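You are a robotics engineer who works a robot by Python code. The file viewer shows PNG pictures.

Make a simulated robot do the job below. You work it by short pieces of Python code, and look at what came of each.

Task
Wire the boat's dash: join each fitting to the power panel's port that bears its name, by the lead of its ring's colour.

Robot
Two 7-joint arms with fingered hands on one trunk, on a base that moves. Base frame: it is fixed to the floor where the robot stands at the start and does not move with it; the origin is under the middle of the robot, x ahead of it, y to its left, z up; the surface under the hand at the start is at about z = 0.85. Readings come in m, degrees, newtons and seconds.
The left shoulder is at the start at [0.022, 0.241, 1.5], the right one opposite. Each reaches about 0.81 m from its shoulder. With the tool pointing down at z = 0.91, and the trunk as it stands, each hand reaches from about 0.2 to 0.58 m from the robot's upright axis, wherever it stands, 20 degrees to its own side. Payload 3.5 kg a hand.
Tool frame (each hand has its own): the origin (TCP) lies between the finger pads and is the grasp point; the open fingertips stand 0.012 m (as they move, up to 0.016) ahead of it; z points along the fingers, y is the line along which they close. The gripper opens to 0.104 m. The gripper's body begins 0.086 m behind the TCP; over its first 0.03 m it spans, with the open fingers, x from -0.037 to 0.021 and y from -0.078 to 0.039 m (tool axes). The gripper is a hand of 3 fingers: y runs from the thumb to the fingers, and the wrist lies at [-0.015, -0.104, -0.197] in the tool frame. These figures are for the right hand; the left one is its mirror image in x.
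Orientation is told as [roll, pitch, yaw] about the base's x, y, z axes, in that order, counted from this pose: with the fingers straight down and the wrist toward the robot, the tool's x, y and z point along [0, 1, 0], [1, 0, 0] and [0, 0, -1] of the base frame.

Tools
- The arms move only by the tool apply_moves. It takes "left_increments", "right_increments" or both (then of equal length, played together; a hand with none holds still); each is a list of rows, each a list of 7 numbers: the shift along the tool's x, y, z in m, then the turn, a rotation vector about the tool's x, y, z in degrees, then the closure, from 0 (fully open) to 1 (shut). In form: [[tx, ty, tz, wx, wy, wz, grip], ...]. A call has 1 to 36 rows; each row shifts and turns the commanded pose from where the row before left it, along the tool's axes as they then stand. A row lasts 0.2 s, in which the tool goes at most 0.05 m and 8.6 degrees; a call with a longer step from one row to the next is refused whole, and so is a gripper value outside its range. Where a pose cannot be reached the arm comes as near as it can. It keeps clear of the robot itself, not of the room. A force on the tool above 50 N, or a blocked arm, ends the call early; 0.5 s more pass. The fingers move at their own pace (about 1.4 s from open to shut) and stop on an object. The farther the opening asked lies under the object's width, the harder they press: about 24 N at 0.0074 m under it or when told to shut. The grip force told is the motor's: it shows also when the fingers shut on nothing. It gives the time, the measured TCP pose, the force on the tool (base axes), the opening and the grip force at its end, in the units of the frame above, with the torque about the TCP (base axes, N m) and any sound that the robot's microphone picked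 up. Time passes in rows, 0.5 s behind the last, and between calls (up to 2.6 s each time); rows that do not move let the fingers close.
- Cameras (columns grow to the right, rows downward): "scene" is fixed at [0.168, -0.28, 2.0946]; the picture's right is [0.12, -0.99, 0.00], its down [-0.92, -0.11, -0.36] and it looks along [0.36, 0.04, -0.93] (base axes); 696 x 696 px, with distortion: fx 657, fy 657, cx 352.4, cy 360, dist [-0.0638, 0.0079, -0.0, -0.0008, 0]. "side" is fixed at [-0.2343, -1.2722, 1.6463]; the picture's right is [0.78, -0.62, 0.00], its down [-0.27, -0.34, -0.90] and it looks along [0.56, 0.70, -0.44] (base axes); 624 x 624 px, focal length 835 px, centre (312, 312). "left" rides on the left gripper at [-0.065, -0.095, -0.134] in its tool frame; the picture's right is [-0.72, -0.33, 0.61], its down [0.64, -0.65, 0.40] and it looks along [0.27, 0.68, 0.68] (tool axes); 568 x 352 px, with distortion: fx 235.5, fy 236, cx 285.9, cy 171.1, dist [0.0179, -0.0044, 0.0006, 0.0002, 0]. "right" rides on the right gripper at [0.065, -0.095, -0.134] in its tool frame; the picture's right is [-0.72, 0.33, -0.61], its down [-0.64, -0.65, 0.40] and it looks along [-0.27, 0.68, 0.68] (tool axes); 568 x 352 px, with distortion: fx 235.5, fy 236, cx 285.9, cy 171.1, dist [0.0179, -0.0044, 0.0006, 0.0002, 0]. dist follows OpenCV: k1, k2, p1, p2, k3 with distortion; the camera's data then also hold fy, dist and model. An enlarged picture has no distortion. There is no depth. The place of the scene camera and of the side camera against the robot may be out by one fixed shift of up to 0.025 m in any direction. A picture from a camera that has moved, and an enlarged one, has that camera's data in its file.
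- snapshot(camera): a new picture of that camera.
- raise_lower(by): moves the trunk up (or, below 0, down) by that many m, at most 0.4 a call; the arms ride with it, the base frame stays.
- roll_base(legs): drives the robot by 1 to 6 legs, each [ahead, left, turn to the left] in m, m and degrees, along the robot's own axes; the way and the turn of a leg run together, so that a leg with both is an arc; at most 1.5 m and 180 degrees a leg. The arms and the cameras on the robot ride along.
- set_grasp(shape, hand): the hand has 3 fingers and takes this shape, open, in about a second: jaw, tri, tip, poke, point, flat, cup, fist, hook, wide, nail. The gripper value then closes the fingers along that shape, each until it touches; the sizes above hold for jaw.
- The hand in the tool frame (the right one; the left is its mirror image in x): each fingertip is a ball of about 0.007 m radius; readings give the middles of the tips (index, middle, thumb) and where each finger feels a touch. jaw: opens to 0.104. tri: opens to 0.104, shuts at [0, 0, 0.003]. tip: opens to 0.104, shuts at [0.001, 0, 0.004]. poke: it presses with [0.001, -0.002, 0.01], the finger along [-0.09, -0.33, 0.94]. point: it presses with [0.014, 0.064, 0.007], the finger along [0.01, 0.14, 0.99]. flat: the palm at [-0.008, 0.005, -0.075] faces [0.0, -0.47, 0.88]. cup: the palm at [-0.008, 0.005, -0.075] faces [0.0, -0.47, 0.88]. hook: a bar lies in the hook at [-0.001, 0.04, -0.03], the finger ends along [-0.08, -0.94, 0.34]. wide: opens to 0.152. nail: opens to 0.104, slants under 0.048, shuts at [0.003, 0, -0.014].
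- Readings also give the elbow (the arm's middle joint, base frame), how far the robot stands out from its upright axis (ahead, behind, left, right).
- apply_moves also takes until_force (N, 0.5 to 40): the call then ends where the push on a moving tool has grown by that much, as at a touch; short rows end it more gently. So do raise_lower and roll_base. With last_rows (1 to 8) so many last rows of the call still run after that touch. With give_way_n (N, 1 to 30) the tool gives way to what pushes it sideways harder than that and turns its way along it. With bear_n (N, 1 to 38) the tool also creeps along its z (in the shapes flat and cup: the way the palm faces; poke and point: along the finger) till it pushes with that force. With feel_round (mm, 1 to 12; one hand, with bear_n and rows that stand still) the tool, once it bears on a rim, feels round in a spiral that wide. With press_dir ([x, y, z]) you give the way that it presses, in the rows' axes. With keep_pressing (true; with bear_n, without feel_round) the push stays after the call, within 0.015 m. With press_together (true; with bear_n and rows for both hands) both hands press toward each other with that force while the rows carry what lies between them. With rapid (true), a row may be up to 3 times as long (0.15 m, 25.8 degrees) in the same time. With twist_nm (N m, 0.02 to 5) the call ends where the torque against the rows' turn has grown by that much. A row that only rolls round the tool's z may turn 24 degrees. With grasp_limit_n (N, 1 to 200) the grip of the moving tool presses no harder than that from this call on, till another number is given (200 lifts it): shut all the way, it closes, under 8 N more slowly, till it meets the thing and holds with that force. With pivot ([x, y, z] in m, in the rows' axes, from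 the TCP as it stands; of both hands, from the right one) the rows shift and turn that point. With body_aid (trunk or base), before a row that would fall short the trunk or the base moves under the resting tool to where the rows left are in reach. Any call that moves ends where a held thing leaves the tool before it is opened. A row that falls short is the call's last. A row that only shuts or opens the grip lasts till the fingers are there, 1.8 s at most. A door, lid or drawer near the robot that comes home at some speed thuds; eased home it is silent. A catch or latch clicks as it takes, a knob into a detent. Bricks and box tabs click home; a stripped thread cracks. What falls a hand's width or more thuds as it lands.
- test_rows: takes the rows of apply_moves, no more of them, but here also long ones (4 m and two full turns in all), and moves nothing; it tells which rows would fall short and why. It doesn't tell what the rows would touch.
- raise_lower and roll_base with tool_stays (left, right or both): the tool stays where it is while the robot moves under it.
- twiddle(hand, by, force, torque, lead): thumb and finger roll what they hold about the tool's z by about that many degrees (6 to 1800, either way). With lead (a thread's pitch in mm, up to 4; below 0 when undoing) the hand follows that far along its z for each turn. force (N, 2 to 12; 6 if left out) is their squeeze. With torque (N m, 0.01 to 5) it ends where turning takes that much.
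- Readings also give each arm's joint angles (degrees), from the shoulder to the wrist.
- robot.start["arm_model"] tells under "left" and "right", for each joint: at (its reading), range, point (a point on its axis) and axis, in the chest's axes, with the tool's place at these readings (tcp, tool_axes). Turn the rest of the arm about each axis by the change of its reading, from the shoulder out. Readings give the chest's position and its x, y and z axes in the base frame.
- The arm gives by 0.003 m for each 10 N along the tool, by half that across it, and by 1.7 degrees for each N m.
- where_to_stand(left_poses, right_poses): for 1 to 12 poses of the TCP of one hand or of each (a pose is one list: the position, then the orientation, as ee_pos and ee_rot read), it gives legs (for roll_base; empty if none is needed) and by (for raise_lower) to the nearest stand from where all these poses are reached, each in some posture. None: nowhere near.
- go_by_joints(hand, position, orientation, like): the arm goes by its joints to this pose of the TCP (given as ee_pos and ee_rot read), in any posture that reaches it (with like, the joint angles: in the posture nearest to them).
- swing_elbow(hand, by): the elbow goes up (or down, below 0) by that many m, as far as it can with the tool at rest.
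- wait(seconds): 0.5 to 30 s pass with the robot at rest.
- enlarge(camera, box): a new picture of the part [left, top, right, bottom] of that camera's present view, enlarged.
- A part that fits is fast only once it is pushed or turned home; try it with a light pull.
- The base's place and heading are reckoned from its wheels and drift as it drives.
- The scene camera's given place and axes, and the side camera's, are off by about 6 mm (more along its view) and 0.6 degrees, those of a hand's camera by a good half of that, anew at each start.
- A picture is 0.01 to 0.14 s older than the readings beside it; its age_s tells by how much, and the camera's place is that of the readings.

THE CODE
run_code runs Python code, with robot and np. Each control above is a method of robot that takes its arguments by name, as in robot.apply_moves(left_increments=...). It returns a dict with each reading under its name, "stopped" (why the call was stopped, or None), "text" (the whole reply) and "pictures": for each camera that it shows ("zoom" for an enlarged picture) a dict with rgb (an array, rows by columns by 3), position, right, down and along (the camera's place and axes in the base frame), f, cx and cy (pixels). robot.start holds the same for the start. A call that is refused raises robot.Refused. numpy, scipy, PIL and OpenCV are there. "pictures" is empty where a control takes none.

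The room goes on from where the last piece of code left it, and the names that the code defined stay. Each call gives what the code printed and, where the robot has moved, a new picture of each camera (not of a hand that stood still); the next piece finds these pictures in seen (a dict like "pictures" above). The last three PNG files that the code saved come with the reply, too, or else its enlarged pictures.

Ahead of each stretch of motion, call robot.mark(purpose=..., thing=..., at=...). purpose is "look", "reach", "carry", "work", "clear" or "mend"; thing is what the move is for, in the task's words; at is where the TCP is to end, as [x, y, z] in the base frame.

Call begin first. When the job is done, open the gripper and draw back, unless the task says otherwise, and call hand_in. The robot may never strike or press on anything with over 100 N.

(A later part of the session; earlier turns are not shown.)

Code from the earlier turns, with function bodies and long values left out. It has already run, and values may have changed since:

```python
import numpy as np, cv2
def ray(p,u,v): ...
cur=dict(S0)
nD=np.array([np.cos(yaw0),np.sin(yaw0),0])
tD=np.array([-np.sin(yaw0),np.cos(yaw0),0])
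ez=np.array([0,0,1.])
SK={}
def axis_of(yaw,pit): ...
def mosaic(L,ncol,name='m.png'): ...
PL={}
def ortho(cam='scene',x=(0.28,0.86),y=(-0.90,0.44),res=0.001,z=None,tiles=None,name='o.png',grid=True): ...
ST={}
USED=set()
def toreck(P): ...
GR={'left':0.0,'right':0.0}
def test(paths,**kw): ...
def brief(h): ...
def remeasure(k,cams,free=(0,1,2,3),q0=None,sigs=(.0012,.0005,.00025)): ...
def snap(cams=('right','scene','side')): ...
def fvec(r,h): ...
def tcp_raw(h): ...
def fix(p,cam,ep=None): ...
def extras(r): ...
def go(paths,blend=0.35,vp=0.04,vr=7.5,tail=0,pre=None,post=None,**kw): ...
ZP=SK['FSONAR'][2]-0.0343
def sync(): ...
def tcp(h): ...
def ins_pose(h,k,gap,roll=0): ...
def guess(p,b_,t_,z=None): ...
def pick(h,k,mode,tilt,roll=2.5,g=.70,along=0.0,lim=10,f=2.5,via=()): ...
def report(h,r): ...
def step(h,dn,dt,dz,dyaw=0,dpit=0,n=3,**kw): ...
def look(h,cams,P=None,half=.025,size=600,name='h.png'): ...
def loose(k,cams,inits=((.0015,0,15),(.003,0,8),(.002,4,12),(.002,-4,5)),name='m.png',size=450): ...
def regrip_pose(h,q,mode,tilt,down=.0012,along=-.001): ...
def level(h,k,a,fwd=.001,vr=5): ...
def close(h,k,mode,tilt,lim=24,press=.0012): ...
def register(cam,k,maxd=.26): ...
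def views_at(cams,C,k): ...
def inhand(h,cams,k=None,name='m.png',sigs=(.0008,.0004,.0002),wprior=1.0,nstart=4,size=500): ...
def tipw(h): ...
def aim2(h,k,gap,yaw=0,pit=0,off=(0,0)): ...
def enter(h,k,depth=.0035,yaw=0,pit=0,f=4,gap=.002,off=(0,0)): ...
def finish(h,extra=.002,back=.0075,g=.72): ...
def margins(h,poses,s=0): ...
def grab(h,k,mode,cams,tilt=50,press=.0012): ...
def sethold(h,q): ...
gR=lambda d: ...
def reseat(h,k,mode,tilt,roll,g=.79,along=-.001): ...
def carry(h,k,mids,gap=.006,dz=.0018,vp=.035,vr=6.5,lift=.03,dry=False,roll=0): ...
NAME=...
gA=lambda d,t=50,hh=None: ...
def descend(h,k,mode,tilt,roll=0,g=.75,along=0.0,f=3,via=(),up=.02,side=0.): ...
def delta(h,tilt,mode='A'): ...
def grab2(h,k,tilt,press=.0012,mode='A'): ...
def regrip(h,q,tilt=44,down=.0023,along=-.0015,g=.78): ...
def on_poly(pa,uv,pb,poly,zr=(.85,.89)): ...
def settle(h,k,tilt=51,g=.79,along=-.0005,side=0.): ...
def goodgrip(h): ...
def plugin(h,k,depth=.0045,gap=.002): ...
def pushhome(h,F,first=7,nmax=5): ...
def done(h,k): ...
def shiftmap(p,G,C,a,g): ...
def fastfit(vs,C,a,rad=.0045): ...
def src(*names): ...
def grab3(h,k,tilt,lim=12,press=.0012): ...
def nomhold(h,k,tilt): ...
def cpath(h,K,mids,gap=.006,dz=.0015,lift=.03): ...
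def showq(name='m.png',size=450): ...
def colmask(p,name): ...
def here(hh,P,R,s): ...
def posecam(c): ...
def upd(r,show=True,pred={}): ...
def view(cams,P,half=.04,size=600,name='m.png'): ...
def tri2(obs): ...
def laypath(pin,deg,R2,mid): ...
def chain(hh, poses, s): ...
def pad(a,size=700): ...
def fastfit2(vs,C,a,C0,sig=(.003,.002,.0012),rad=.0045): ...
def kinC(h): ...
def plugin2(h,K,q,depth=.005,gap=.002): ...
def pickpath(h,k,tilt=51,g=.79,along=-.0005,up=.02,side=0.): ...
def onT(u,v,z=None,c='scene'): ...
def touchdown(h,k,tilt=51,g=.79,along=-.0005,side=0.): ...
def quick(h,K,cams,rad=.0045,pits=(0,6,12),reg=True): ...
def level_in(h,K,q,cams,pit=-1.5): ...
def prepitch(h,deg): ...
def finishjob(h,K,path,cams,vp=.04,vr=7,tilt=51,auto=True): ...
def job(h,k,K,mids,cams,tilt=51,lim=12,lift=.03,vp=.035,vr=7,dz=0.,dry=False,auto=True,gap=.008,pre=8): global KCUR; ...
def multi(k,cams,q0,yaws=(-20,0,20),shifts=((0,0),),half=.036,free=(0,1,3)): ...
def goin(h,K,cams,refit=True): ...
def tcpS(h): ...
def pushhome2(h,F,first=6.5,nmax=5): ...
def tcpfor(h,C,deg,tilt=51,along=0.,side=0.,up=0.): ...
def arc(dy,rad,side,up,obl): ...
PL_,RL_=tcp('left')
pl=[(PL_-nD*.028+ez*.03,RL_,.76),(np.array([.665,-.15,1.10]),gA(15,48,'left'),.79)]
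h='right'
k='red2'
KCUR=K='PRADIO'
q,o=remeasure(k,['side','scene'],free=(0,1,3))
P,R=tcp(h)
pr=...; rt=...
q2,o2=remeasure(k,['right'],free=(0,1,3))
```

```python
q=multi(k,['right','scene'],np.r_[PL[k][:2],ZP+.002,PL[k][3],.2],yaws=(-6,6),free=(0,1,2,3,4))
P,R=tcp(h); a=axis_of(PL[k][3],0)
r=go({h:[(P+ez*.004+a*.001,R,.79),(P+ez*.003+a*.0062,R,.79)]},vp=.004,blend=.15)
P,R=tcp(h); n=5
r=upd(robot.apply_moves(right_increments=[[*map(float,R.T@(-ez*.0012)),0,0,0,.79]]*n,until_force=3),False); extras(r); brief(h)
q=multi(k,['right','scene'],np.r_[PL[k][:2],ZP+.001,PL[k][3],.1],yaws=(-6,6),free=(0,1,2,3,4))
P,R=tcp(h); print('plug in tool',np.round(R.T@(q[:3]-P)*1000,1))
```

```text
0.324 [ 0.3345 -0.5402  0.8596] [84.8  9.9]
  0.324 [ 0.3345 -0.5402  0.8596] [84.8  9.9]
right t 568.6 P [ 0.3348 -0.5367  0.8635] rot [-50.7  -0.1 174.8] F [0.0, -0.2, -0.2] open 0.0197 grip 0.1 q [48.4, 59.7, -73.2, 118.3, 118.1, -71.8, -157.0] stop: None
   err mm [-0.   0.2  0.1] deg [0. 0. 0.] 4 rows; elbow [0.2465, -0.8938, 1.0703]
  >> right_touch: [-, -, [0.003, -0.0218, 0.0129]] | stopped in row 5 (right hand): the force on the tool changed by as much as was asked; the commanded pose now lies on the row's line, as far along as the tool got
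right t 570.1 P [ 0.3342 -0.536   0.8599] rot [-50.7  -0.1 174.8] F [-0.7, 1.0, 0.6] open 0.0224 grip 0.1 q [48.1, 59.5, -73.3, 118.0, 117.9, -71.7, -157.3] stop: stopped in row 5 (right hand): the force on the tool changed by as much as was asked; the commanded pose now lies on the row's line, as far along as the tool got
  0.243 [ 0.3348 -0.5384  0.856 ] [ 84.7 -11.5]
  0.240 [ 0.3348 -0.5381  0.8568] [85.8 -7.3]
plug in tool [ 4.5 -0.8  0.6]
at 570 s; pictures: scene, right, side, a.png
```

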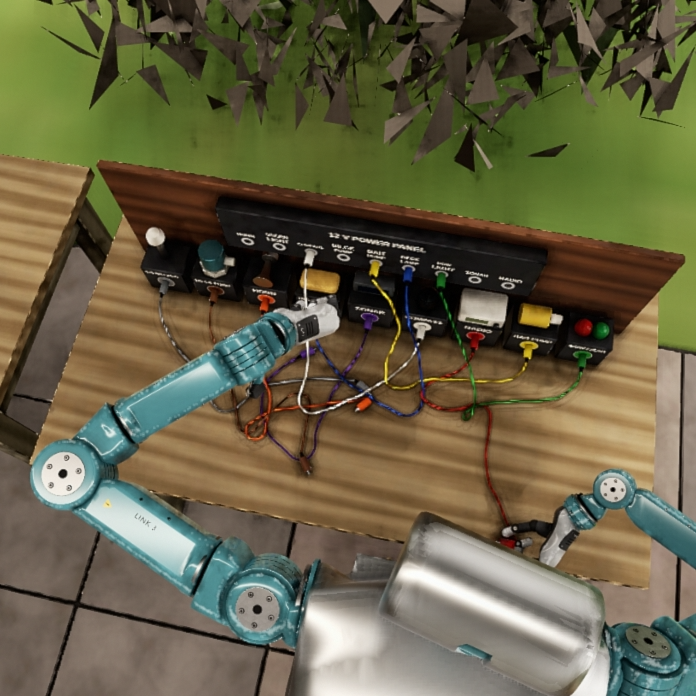

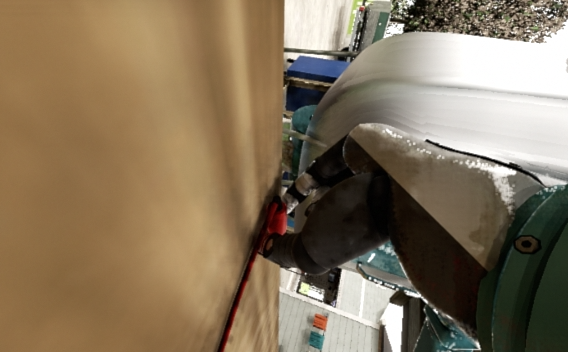

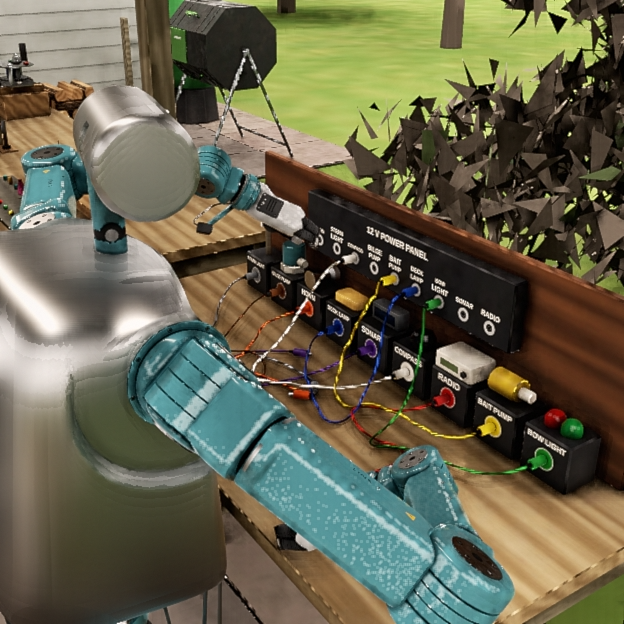

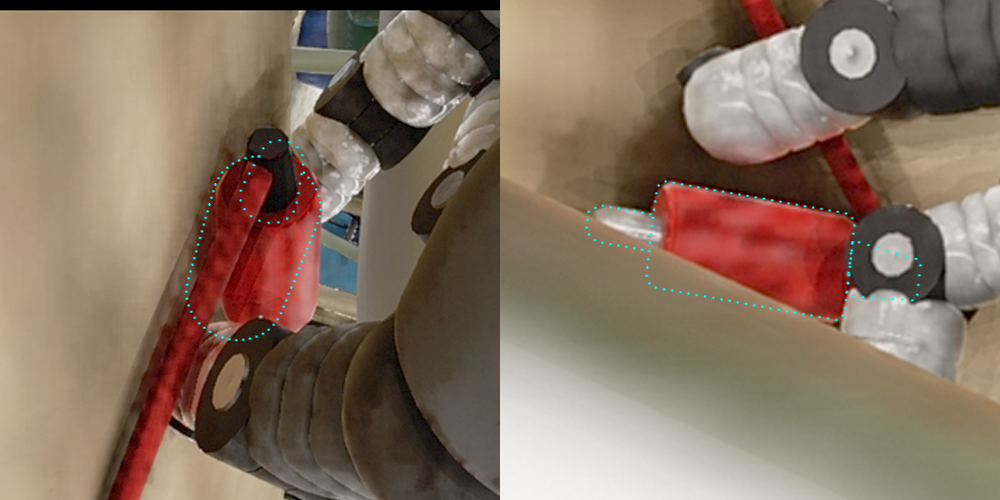

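```python
PL[k]=np.r_[.3348,-.5384,ZP,np.radians(85),0]
def grab3(h,k,tilt,lim=12,press=.0012):
    q=PL[k]; P,R=tcp(h); rows=[]; s_=globals().pop('PRESHIFT',None)
    if s_ is not None: rows=[[*map(float,R.T@(s_+ez*.0006)),0,0,0,GR[h]]]; press+=.0006
    d=R.T@(-ez*press)
    r=upd(robot.apply_moves(**{h+'_increments':rows+[[*map(float,d),0,0,0,max(.82,GR[h])]]+[[0,0,0,0,0,0,1.]]*2},grasp_limit_n=lim),False); GR[h]=1.; extras(r); brief(h)
    nomhold(h,k,tilt); delta(h,tilt); print(ST[h+'_fingertips'],ST.get(h+'_touch'))
    t=ST.get(h+'_touch'); return bool(t) and t[0] is not None and t[2] is not None and ST[h+'_fingertips'][0][1]-ST[h+'_fingertips'][2][1]>.0205
PRESHIFT=-a*.0025
print(job(h,k,K,[((.46,-.56,.96),62),((.64,-.52,1.05),15,49)],['right','scene','left'],pre=4))
```

```text
18 rows: every row is in reach | right fingertips at the last pose, as now bent (base frame): [[0.756, -0.477, 1.025], [0.724, -0.495, 1.066], [0.753, -0.512, 1.025]]
  >> left_mean force: [-0.19, 0.07, 0.08] | right_mean force: [-1.42, -0.68, 3.81] | right_touch: [[0.0021, 0.0078, 0.0075], -, [0.0004, -0.0133, 0.0051]]
right t 571.5 P [ 0.3331 -0.5392  0.86  ] rot [-51.   -0.3 175. ] F [-1.7, -0.1, 3.7] open 0.0047 grip 8.5 q [47.9, 59.9, -73.1, 117.8, 118.3, -72.1, -157.8] stop: None
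touch down 4.9 tips down 2.6
[[0.0008, 0.0073, 0.0046], [-0.0087, -0.0052, -0.0476], [0.0, -0.0196, 0.0027]] [[0.0021, 0.0078, 0.0075], None, [0.0004, -0.0133, 0.0051]]
  >> right_touch: [[0.0013, 0.0008, 0.0028], -, [-0.0008, -0.0132, 0.0044]]
right t 576.1 P [ 0.746  -0.4891  1.0271] rot [-47.    0.4  85.3] F [-0.3, -0.6, -0.8] open 0.0021 grip 5.6 q [84.1, 28.4, -74.9, 86.9, 65.1, -42.2, -46.2] stop: None
   err mm [ 0.3  1.1 -0.5] deg [-0.4   0.03  0.18] 18 rows; elbow [0.4103, -0.7799, 1.1398]
[[0.0024, 0.0055, 0.0047], [-0.0087, -0.0024, -0.0584], [-0.0022, -0.0194, 0.0033]] [[0.0013, 0.0008, 0.0028], None, [-0.0008, -0.0132, 0.0044]]
touch down 2.6 tips down 2.8
 reg right [0. 0. 0.] []
 reg left [ 0.8  0.6 -0.1] [('PRADIO', [0.6, 1.0, -0.1], 0.61), ('PSONAR', [0.5, 0.9, 0.0], 0.6)]
fit 0.218 tip-socket [-7.1 -4.3 -2.9] yaw,pitch off [ 1.6 -4.4] vs fingers [ 0.8  0.5 -1.1] t 576.1
fit 0.213 tip-socket [-7.6 -3.8 -1.9] yaw,pitch off [ 2.3 -2.9] vs fingers [ 0.3  0.7 -0.7] t 576.1
fit 0.180 tip-socket [-8.8 -3.5  2.7] yaw,pitch off [1.6 3.5] vs fingers [-1.   1.3  1.4] t 576.1
  >> right_touch: [[-0.0005, 0.0017, 0.0039], -, [-0.0011, -0.0127, 0.0047]]
right t 577.3 P [ 0.7488 -0.4847  1.0289] rot [-50.8   0.1  84.4] F [0.3, 0.4, -0.7] open 0.002 grip 5.6 q [82.6, 28.5, -74.7, 89.0, 57.5, -40.4, -41.7] stop: None
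   err mm [ 0.  -0.   0.5] deg [ 0.23 -0.13 -0.08] 4 rows; elbow [0.4089, -0.7815, 1.1351]
[[0.001, 0.0054, 0.0054], [-0.0087, -0.0024, -0.0584], [-0.0022, -0.0194, 0.0033]] [[-0.0005, 0.0017, 0.0039], None, [-0.0011, -0.0127, 0.0047]]
touch down 2.1 tips down 2.3
fit 0.218 tip-socket [-4.3  0.2  1.2] yaw,pitch off [3.  0.1] vs fingers [ 0.1 -0.1 -1.1] t 577.3
F n,t,z [-5.73 -1.59  0.41] T [-0.03, 0.06, -0.02] TCP [-20.    5.7   2.9] rot [-50.7, 0.1, 82.2] grip 11.4 [[0.0017, -0.0004, 0.0036], None, [-0.0028, -0.015, 0.0032]] stopped in row 11 (right hand): the force on the tool changed by as much as was asked; the commanded pose now lies on the row's line, as far along as the tool got []
touch down 1.7 tips down 1.8
notin
at 580 s; pictures: scene, right, side, m.png
```

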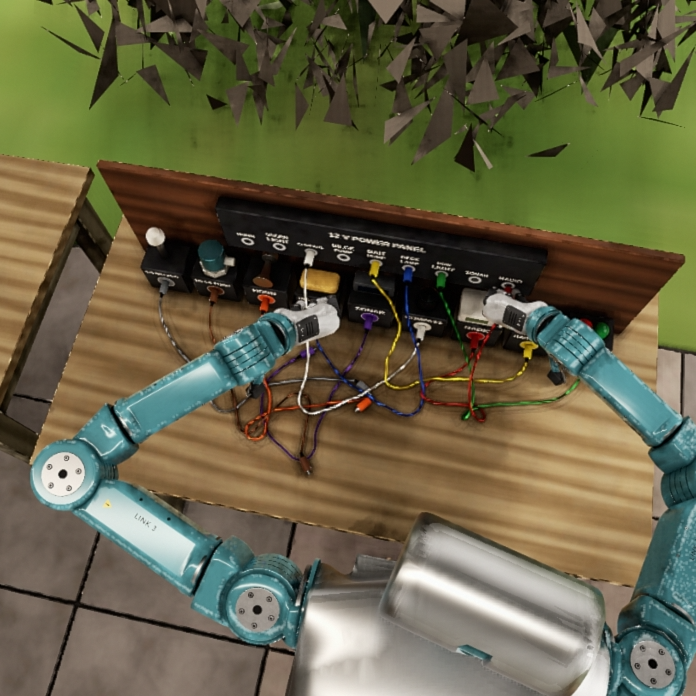

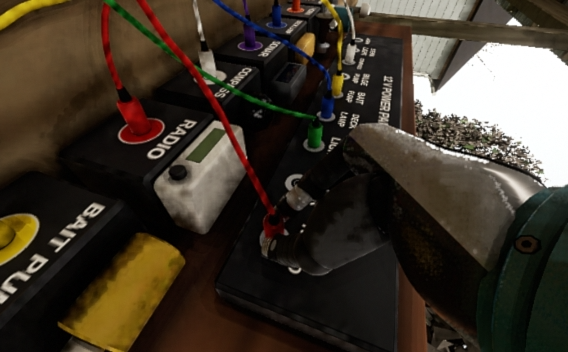

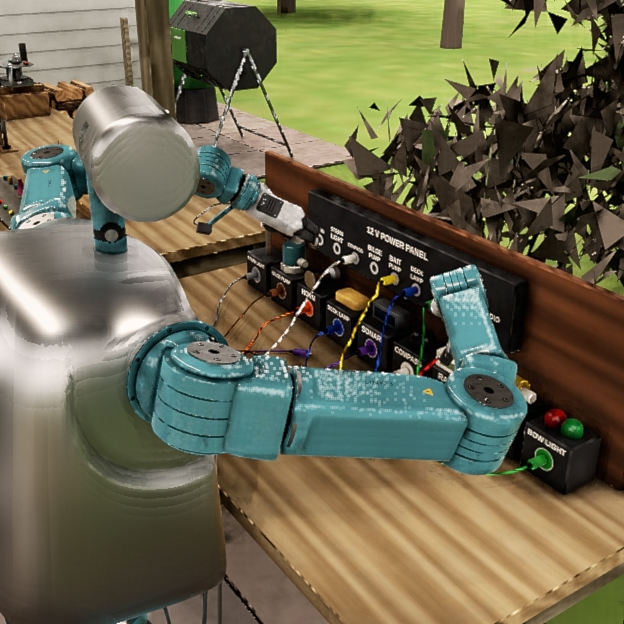

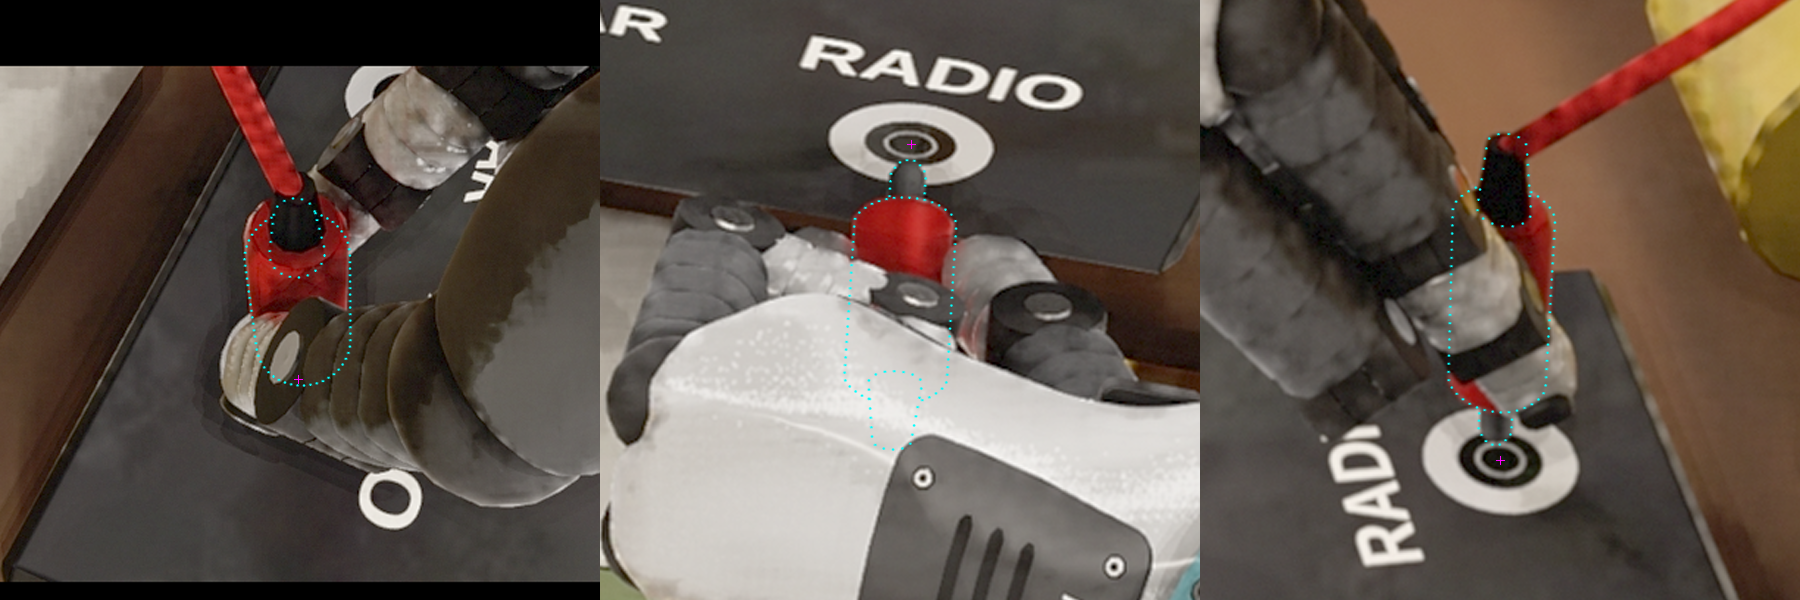

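```python
q,s,d=quick(h,K,['right','scene','left'],.003,pits=(0,5),reg=False); showq(size=600); print(ST[h+'_fingertips'])
```

```text
fit 0.256 tip-socket [ 3.   0.2 -0.3] yaw,pitch off [ 5.  -2.5] vs fingers [-1.5  0.4 -0.5] t 580.0
fit 0.246 tip-socket [ 2.5  1.9 -0.3] yaw,pitch off [ 7.6 -2.5] vs fingers [-1.9  1.  -0.5] t 580.0
[[0.0022, 0.0037, 0.0044], [-0.0087, -0.0024, -0.0584], [-0.0042, -0.0192, 0.0036]]
at 580 s; pictures: m.png
```

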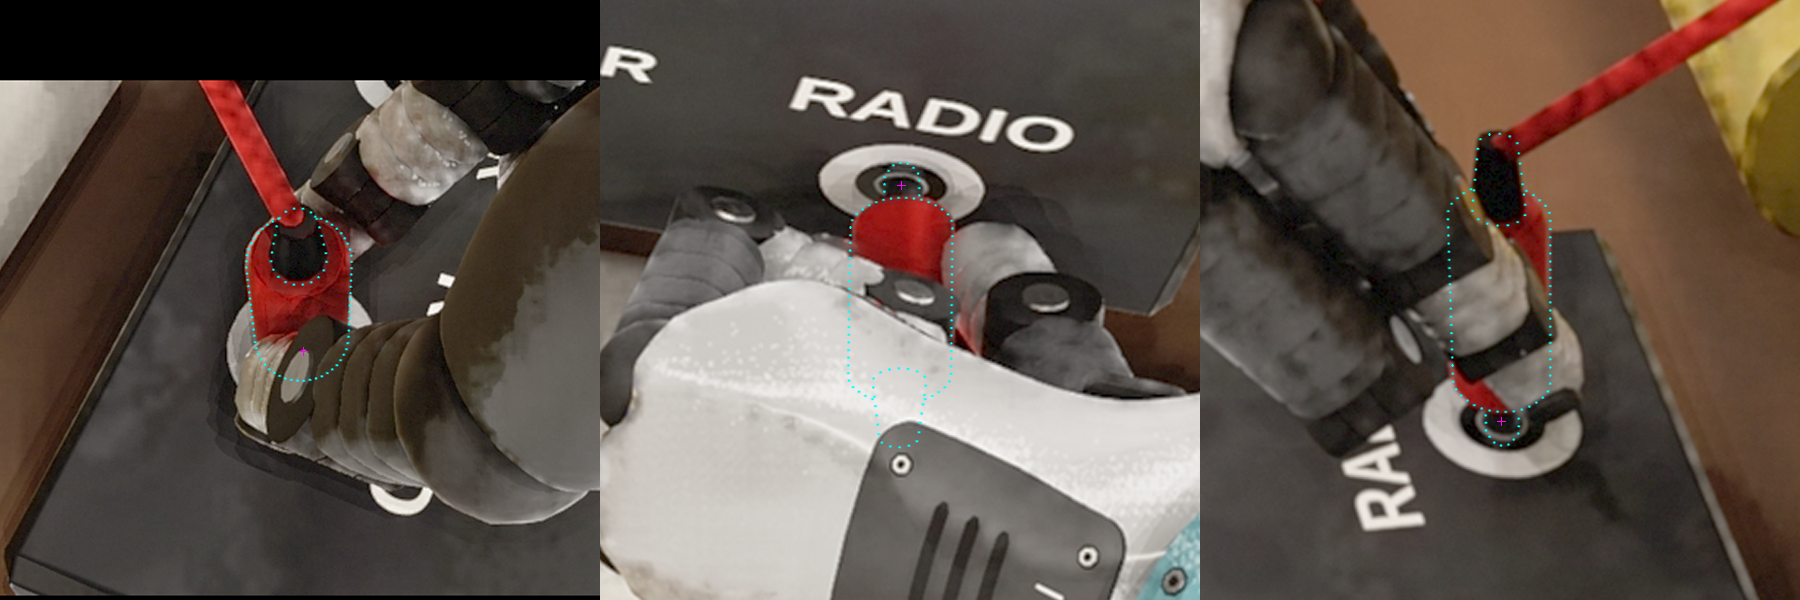

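```python
r=step(h,3.2,1.6,-.7,n=3,grasp_limit_n=10); print(ST[h+'_fingertips']); ok='heard: snap' in r['text']
f=ST[h+'_fingertips']; F=fvec(r,h)
if not ok and abs(f[0][0]-f[2][0])<.0072 and -11<F[0]<-4:
    r=step(h,float(np.clip((12+F[0])*.9,1,3.5)),0,0,n=3); print(ST[h+'_fingertips']); ok='heard: snap' in r['text']
print(ok)
if ok:
    r=finish(h,0,.0065); USED.add(K); view(['right','scene','left'],SK[K]-nD*.012,.035,600)
else:
    q,s,d=quick(h,K,['right','scene','left'],.003,pits=(0,5),reg=False); showq(size=600)
```

```text
F n,t,z [-6.02 -1.21  1.12] T [0.01, -0.01, -0.07] TCP [-19.4   6.4   3.1] rot [-50.7, 0.0, 82.2] grip 10.0 [[0.0024, 0.0002, 0.0049], None, [-0.0012, -0.0151, 0.0043]] None []
[[0.0025, 0.0035, 0.0045], [-0.0087, -0.0024, -0.0584], [-0.0028, -0.0189, 0.0036]]
F n,t,z [-10.03  -0.93   0.94] T [-0.03, 0.02, -0.13] TCP [-17.    8.7   2. ] rot [-50.7, 0.1, 82.4] grip 9.5 [[0.0003, 0.0001, 0.0038], None, [0.0001, -0.0132, 0.0034]] None []
[[0.0012, 0.0041, 0.0041], [-0.0087, -0.0024, -0.0584], [-0.0005, -0.0188, 0.0039]]
False
fit 0.197 tip-socket [ 7.3  3.  -1.7] yaw,pitch off [-0.7  1.3] vs fingers [-0.3  2.1 -1.8] t 582.2
fit 0.190 tip-socket [9.2 3.9 0.1] yaw,pitch off [1.9 4.4] vs fingers [ 1.7  1.9 -1.2] t 582.2
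at 582 s; pictures: scene, right, side, m.png
```

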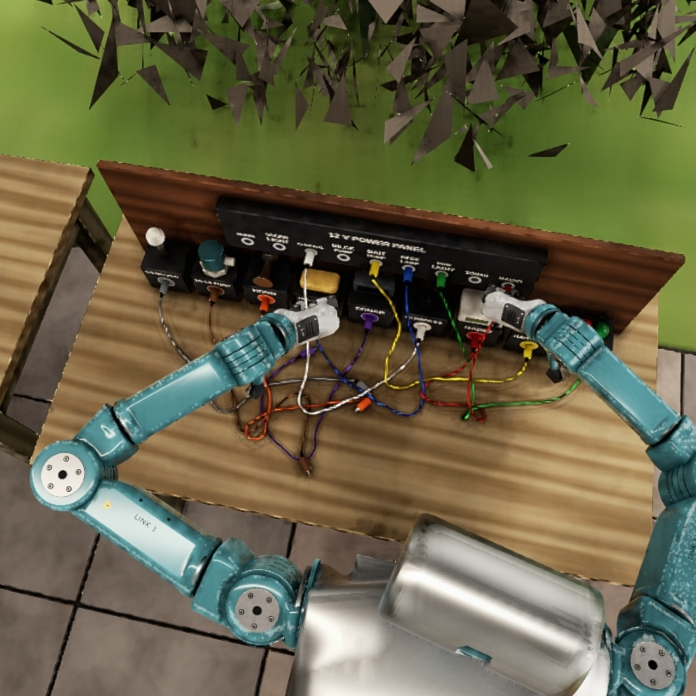

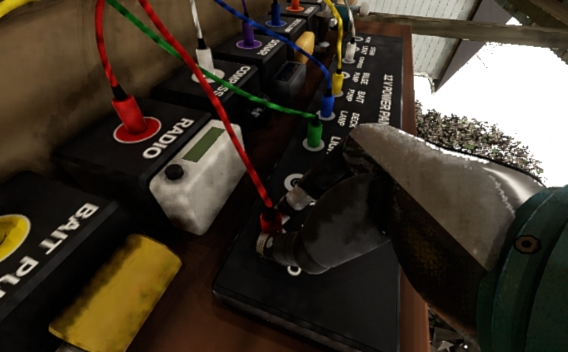

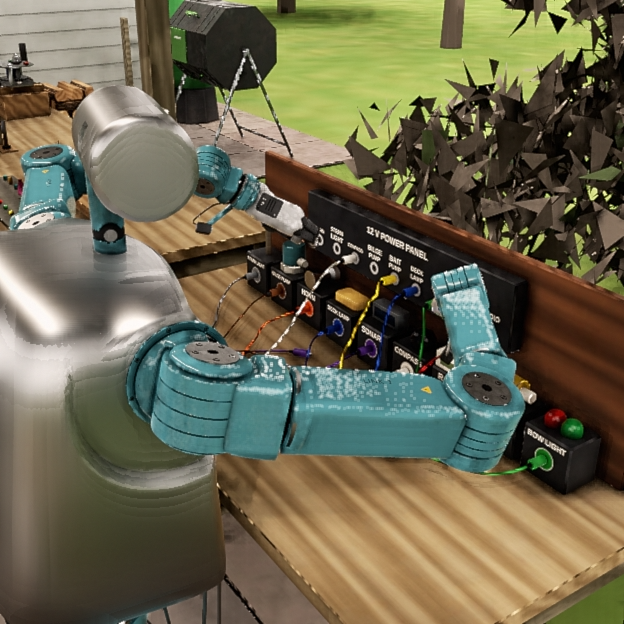

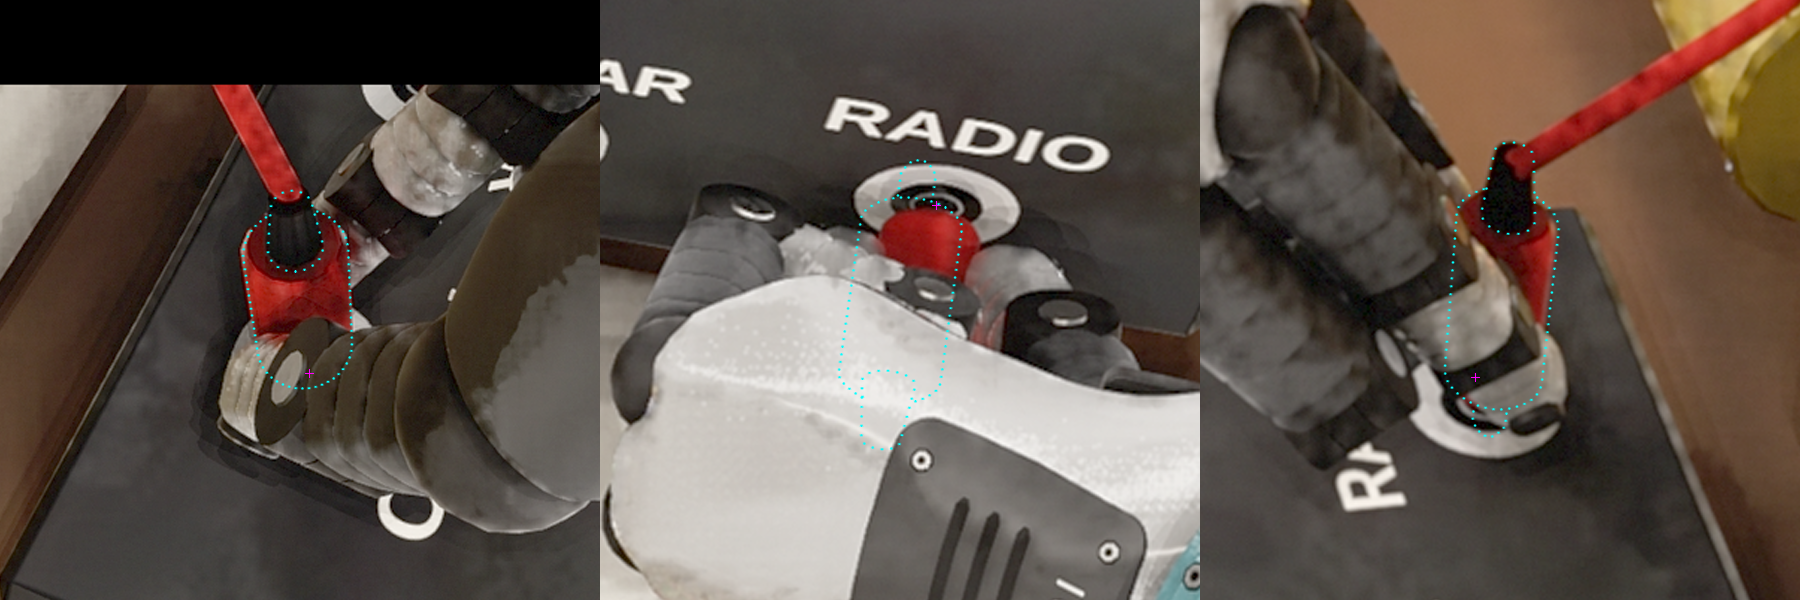

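```python
r=step(h,2.2,-1.4,1.0,n=3,grasp_limit_n=18); print(ST[h+'_fingertips']); ok='heard: snap' in r['text']
f=ST[h+'_fingertips']; F=fvec(r,h)
if not ok and abs(f[0][0]-f[2][0])<.006 and -12.5<F[0]<-4:
    r=step(h,float(np.clip((13.5+F[0])*.9,1,3.5)),float(np.clip(F[1]*.5,-1,1)),float(np.clip(F[2]*.5,-1,1)),n=3); print(ST[h+'_fingertips']); ok='heard: snap' in r['text']
print(ok)
if ok: ST['Fn']=fvec(r,h)[0]; done(h,K)
view(['right','scene','left'],SK[K]-nD*.012,.035,600)
```

```text
F n,t,z [-9.58 -0.21  0.14] T [0.02, 0.02, -0.08] TCP [-14.8   7.4   2.9] rot [-50.6, 0.0, 82.4] grip 18.0 [[0.0005, 0.0011, 0.0043], None, [-0.0011, -0.0149, 0.0042]] None []
[[0.0021, 0.0039, 0.0036], [-0.0087, -0.0024, -0.0584], [-0.001, -0.0173, 0.0043]]
F n,t,z [-14.62   0.94  -1.19] T [-0.03, 0.05, -0.2] TCP [-13.4   8.6   4.6] rot [-50.4, 0.0, 82.4] grip 17.6 [[0.0004, 0.0008, 0.0047], None, [-0.0019, -0.0166, 0.005]] None ['heard: snap']
[[0.0018, 0.0034, 0.0042], [-0.0087, -0.0024, -0.0584], [-0.0018, -0.019, 0.005]]
True
right t 586.5 P [ 0.7643 -0.4843  1.0291] rot [-50.8   0.   82.5] F [-0.9, -0.1, 0.3] open 0.0317 grip 0.0 q [82.9, 26.5, -74.4, 85.2, 56.9, -40.3, -41.7] stop: None
at 587 s; pictures: scene, right, side, m.png
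```

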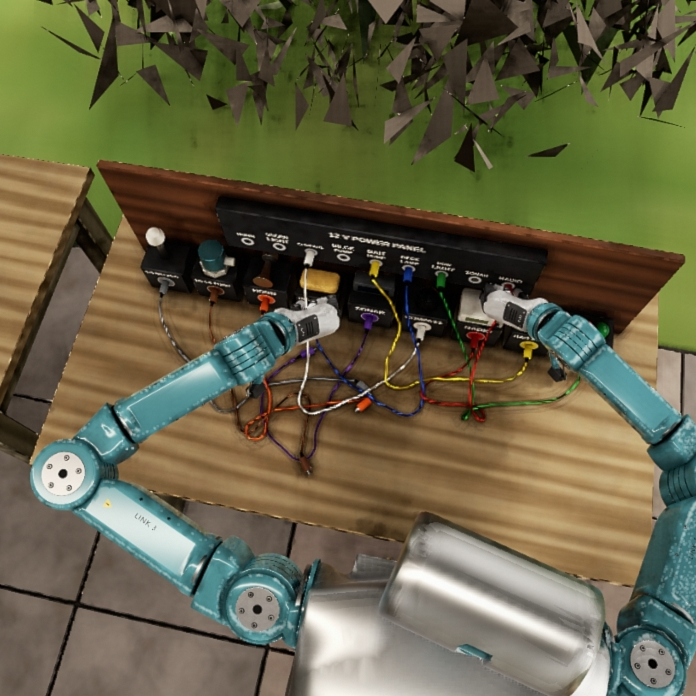

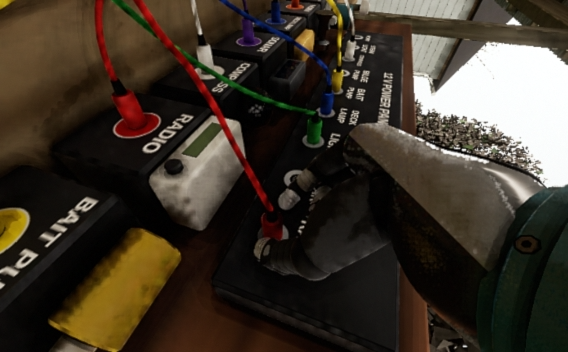

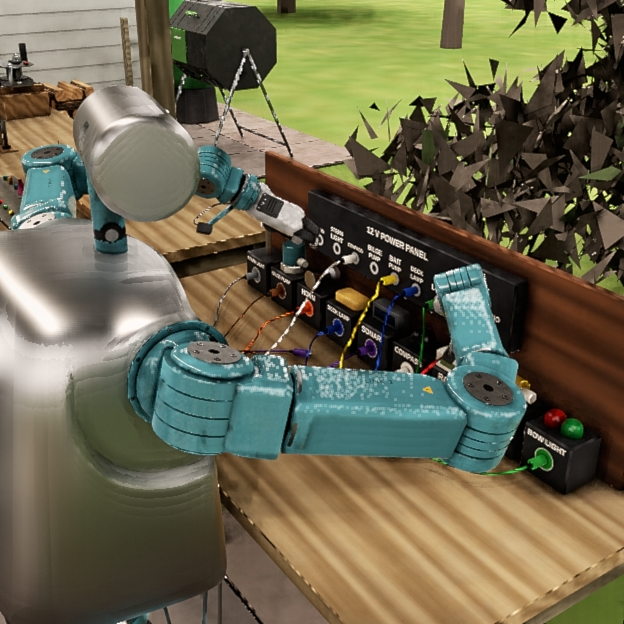

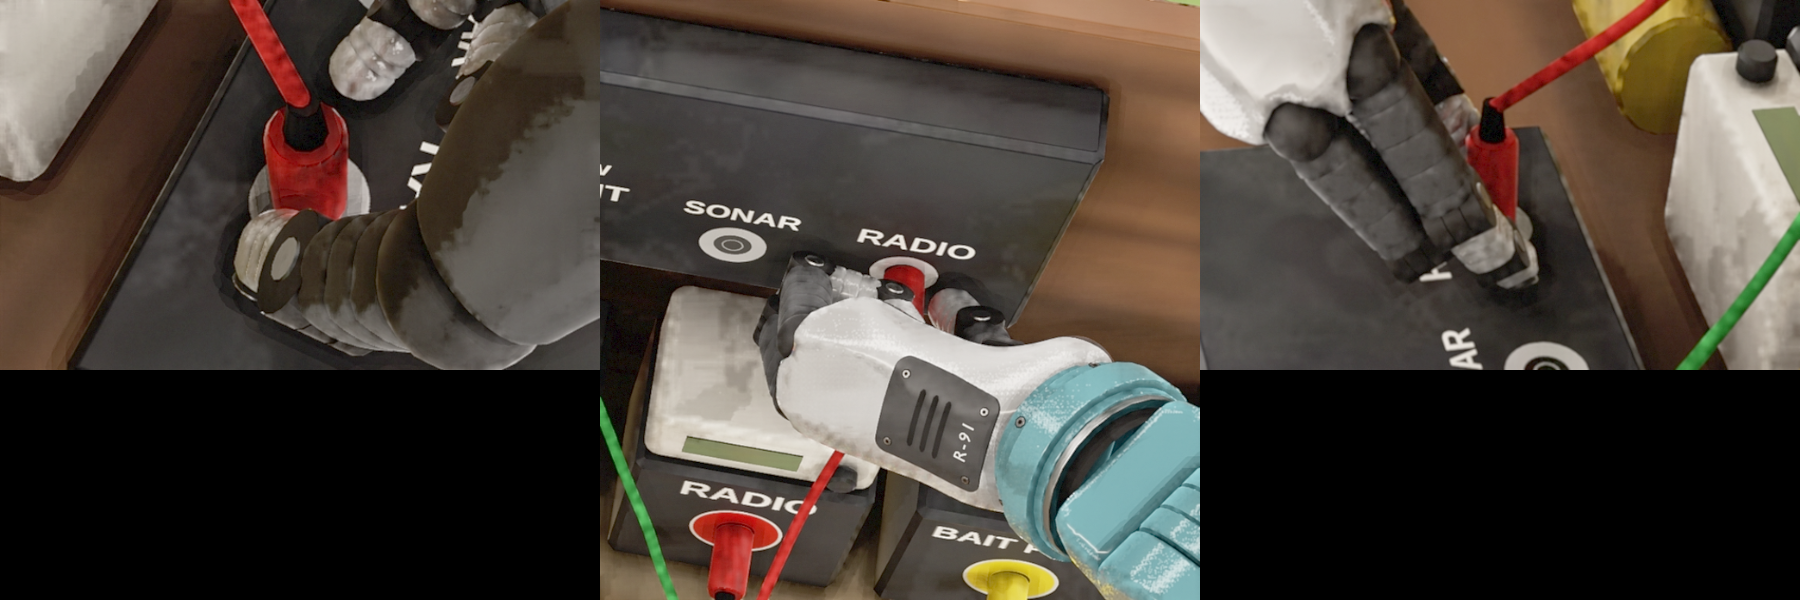

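```python
_=ortho(x=(.40,.74),y=(-.40,.12),res=.00035,tiles=[[170,330,290,450],[190,380,310,500],[270,330,390,450],[270,390,390,510],[340,340,460,460]],name='o.png')
snap(['left']); view(['left'],[.60,-.24,.86],.06,1000,'a.png')
```

```text
at 587 s; pictures: o.png, a.png
```

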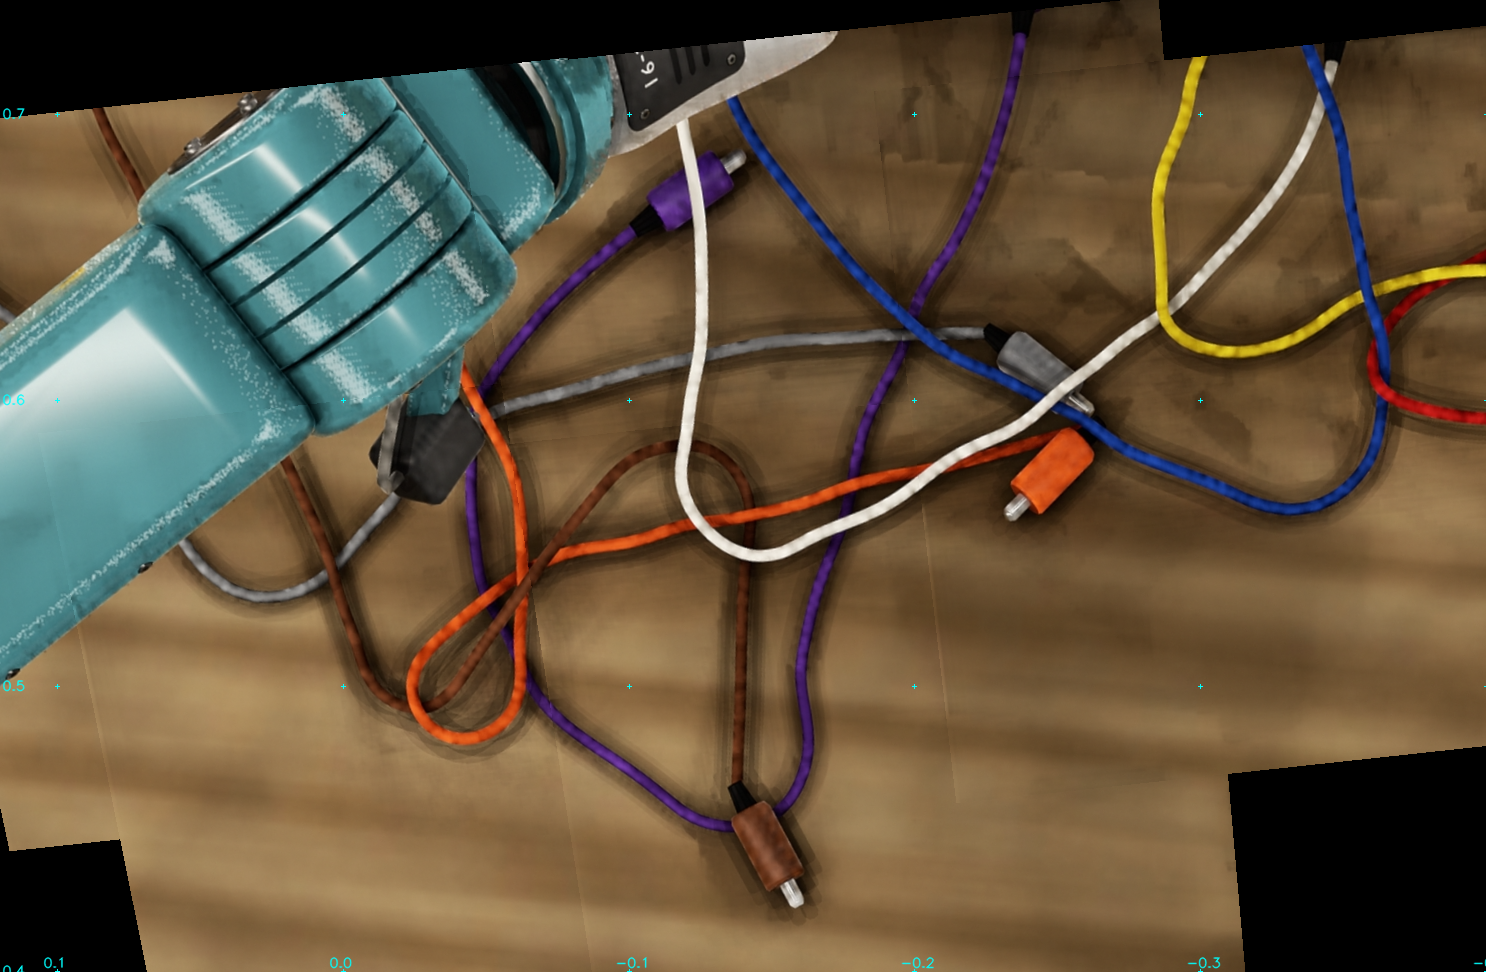

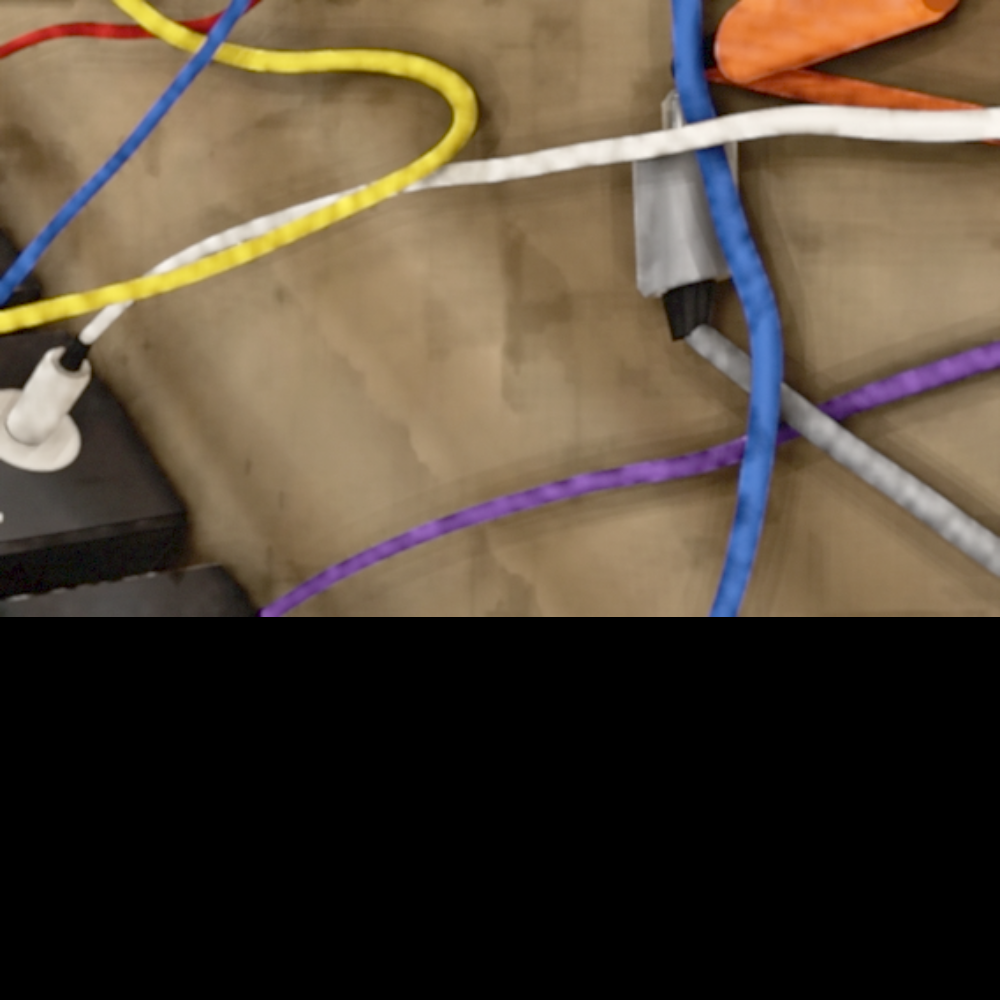

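```python
sync()
def ony(u,v,y,c='side'):
    p=fix(cur[c],c); d=ray(p,u,v); d=np.array(d[-1] if isinstance(d,tuple) else d); return p['position']+d*(y-p['position'][1])/d[1]
print([np.round(ony(u,v,-.116),3).tolist() for u,v in [(333,269),(310,297),(290,325),(273,347)]])
h='left';k='brown1';KCUR=K='PBILGE'
q=multi(k,['scene','left'],[.444,-.149,ZP+.0015,np.radians(207),-.12],yaws=(-5,5),free=(0,1,2,3,4)); PL[k]=q.copy()
yb=np.degrees(q[3]); Pr,Rr=tcp('right')
pr=[(Pr-nD*.012+ez*.012-tD*.005,Rr,.74),(Pr-nD*.04+ez*.04-tD*.01,Rr,.76),(np.array([.64,-.58,1.09]),gA(-20,48,'right'),.79)]
for mids in [[((.64,-.18,1.09),70,48),((.56,-.17,1.05),140,47),((.46,-.15,.99),195,47)],[((.66,-.2,1.09),70,48),((.56,-.14,1.05),140,47),((.45,-.14,.99),195,47)]]:
    pl=[(np.array(p),gA(d,t),.79) for p,d,t in mids]+[(*tcpfor(h,q,yb,47,along=.0015,up=.06),.79),(*tcpfor(h,q,yb,47,along=.0015,up=.02),.79)]
    rt=test({'left':pl,'right':pr},vp=.04,vr=7.5)
    if 'every row' in rt['text']: break
```

```text
[[0.758, -0.116, 1.012], [0.7, -0.116, 0.969], [0.65, -0.116, 0.923], [0.609, -0.116, 0.889]]
  0.261 [ 0.4409 -0.1499  0.8688] [208.2 -13.3]
  0.259 [ 0.4431 -0.1488  0.8586] [208.3 -13.3]
29 rows: every row is in reach | left fingertips at the last pose, as now bent (base frame): [[0.434, -0.137, 0.877], [0.471, -0.141, 0.918], [0.452, -0.169, 0.877]] | right fingertips at the last pose, as now bent (base frame): [[0.651, -0.565, 1.086], [0.612, -0.578, 1.127], [0.635, -0.607, 1.087]]
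at 587 s; pictures: scene, side, a.png
```

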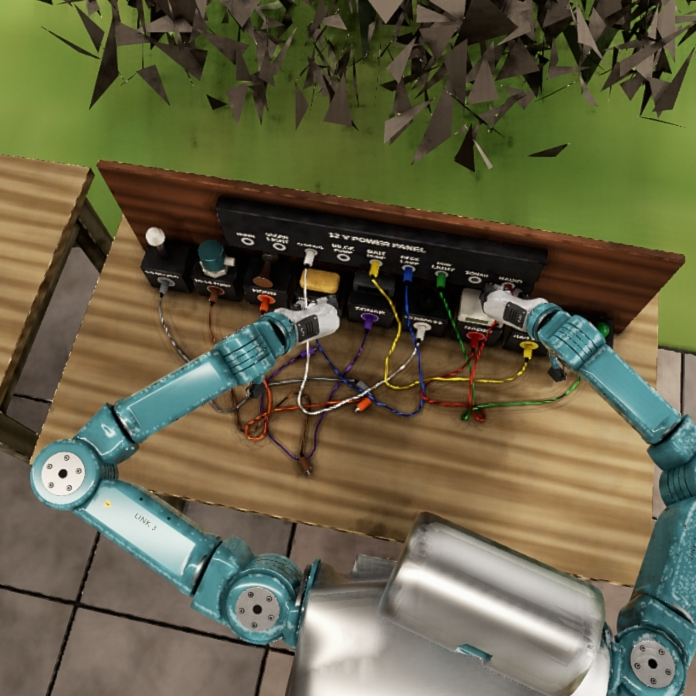

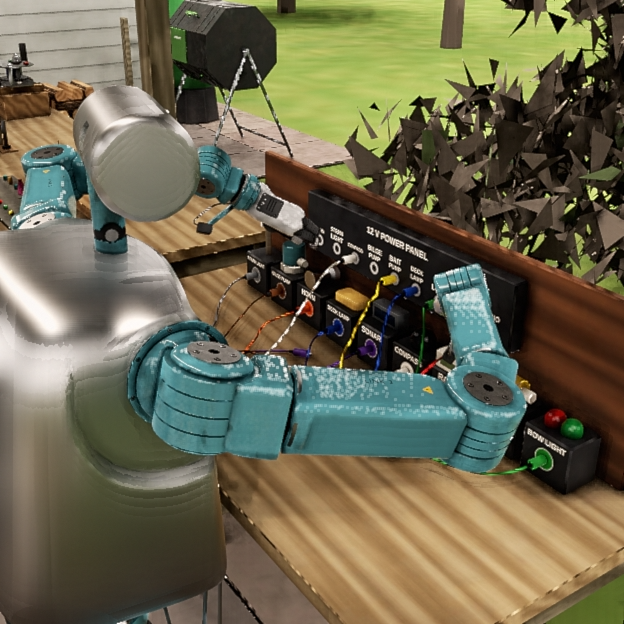

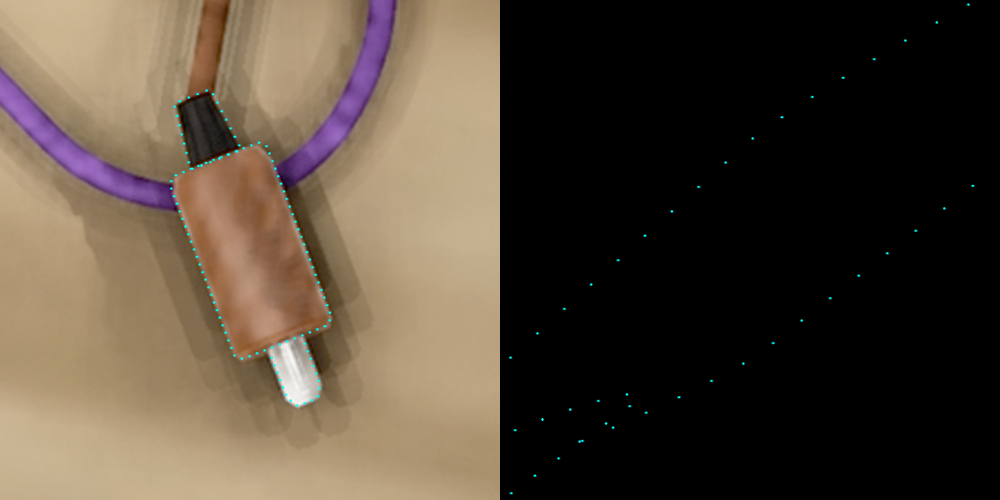

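```python
q=np.r_[.4429,-.1489,.8596,np.radians(208.2),np.radians(-11)]; PL[k]=q.copy(); yb=208.2
pr=[(Pr-nD*.012+ez*.012-tD*.005,Rr,.74),(Pr-nD*.04+ez*.04-tD*.012,Rr,.76),(np.array([.66,-.60,1.07]),gA(-12,48,'right'),.79),(np.array([.60,-.70,.98]),gA(-25,45,'right'),.79)]
pl=[(np.array(p),gA(d,t),.79) for p,d,t in [((.64,-.18,1.09),70,48),((.56,-.17,1.05),140,47),((.455,-.15,.99),200,47)]]+[(*tcpfor(h,q,yb,47,along=.0015,up=.06),.79),(*tcpfor(h,q,yb,47,along=.0015,up=.02),.79)]
rt=test({'left':pl,'right':pr},vp=.04,vr=7.5)
if 'every row' in rt['text']:
    robot.mark(purpose='reach',thing=NAME[K],at=toreck(q[:3]))
    r=go({'left':pl,'right':pr},vp=.04,vr=7.5,tail=1)
    q2=multi(k,['left','scene'],q,yaws=(-4,4),free=(0,1,2,3,4))
```

```text
30 rows: every row is in reach | left fingertips at the last pose, as now bent (base frame): [[0.435, -0.136, 0.877], [0.473, -0.139, 0.919], [0.453, -0.168, 0.878]] | right fingertips at the last pose, as now bent (base frame): [[0.612, -0.686, 0.976], [0.574, -0.697, 1.019], [0.593, -0.726, 0.977]]
left t 593.1 P [ 0.4435 -0.1466  0.8795] rot [ 47.3  -0.1 117.9] F [-0.6, 0.8, -0.4] open 0.0234 grip 0.0 q [104.3, 35.0, -135.8, 88.8, 128.1, -98.7, 145.3] stop: None
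   err mm [0.3 1.4 0.2] deg [-0.05  0.31 -0.32] 31 rows; elbow [0.4632, -0.0272, 1.2058]
right t 593.1 P [ 0.5994 -0.7005  0.9797] rot [-45.1  -0.1  64.8] F [0.3, 0.2, 0.8] open 0.0227 grip 0.1 q [68.2, 73.2, -71.3, 125.9, 43.9, -39.0, -16.9] stop: None
   err mm [-0.6 -0.5 -0.3] deg [ 0.05 -0.13 -0.22] 31 rows; elbow [0.2268, -0.9274, 1.1488]
  0.304 [ 0.4427 -0.1491  0.8593] [207.8 -10.7]
  0.193 [ 0.4446 -0.1514  0.8589] [215.9 -14.5]
at 593 s; pictures: scene, right, left, side, a.png
```

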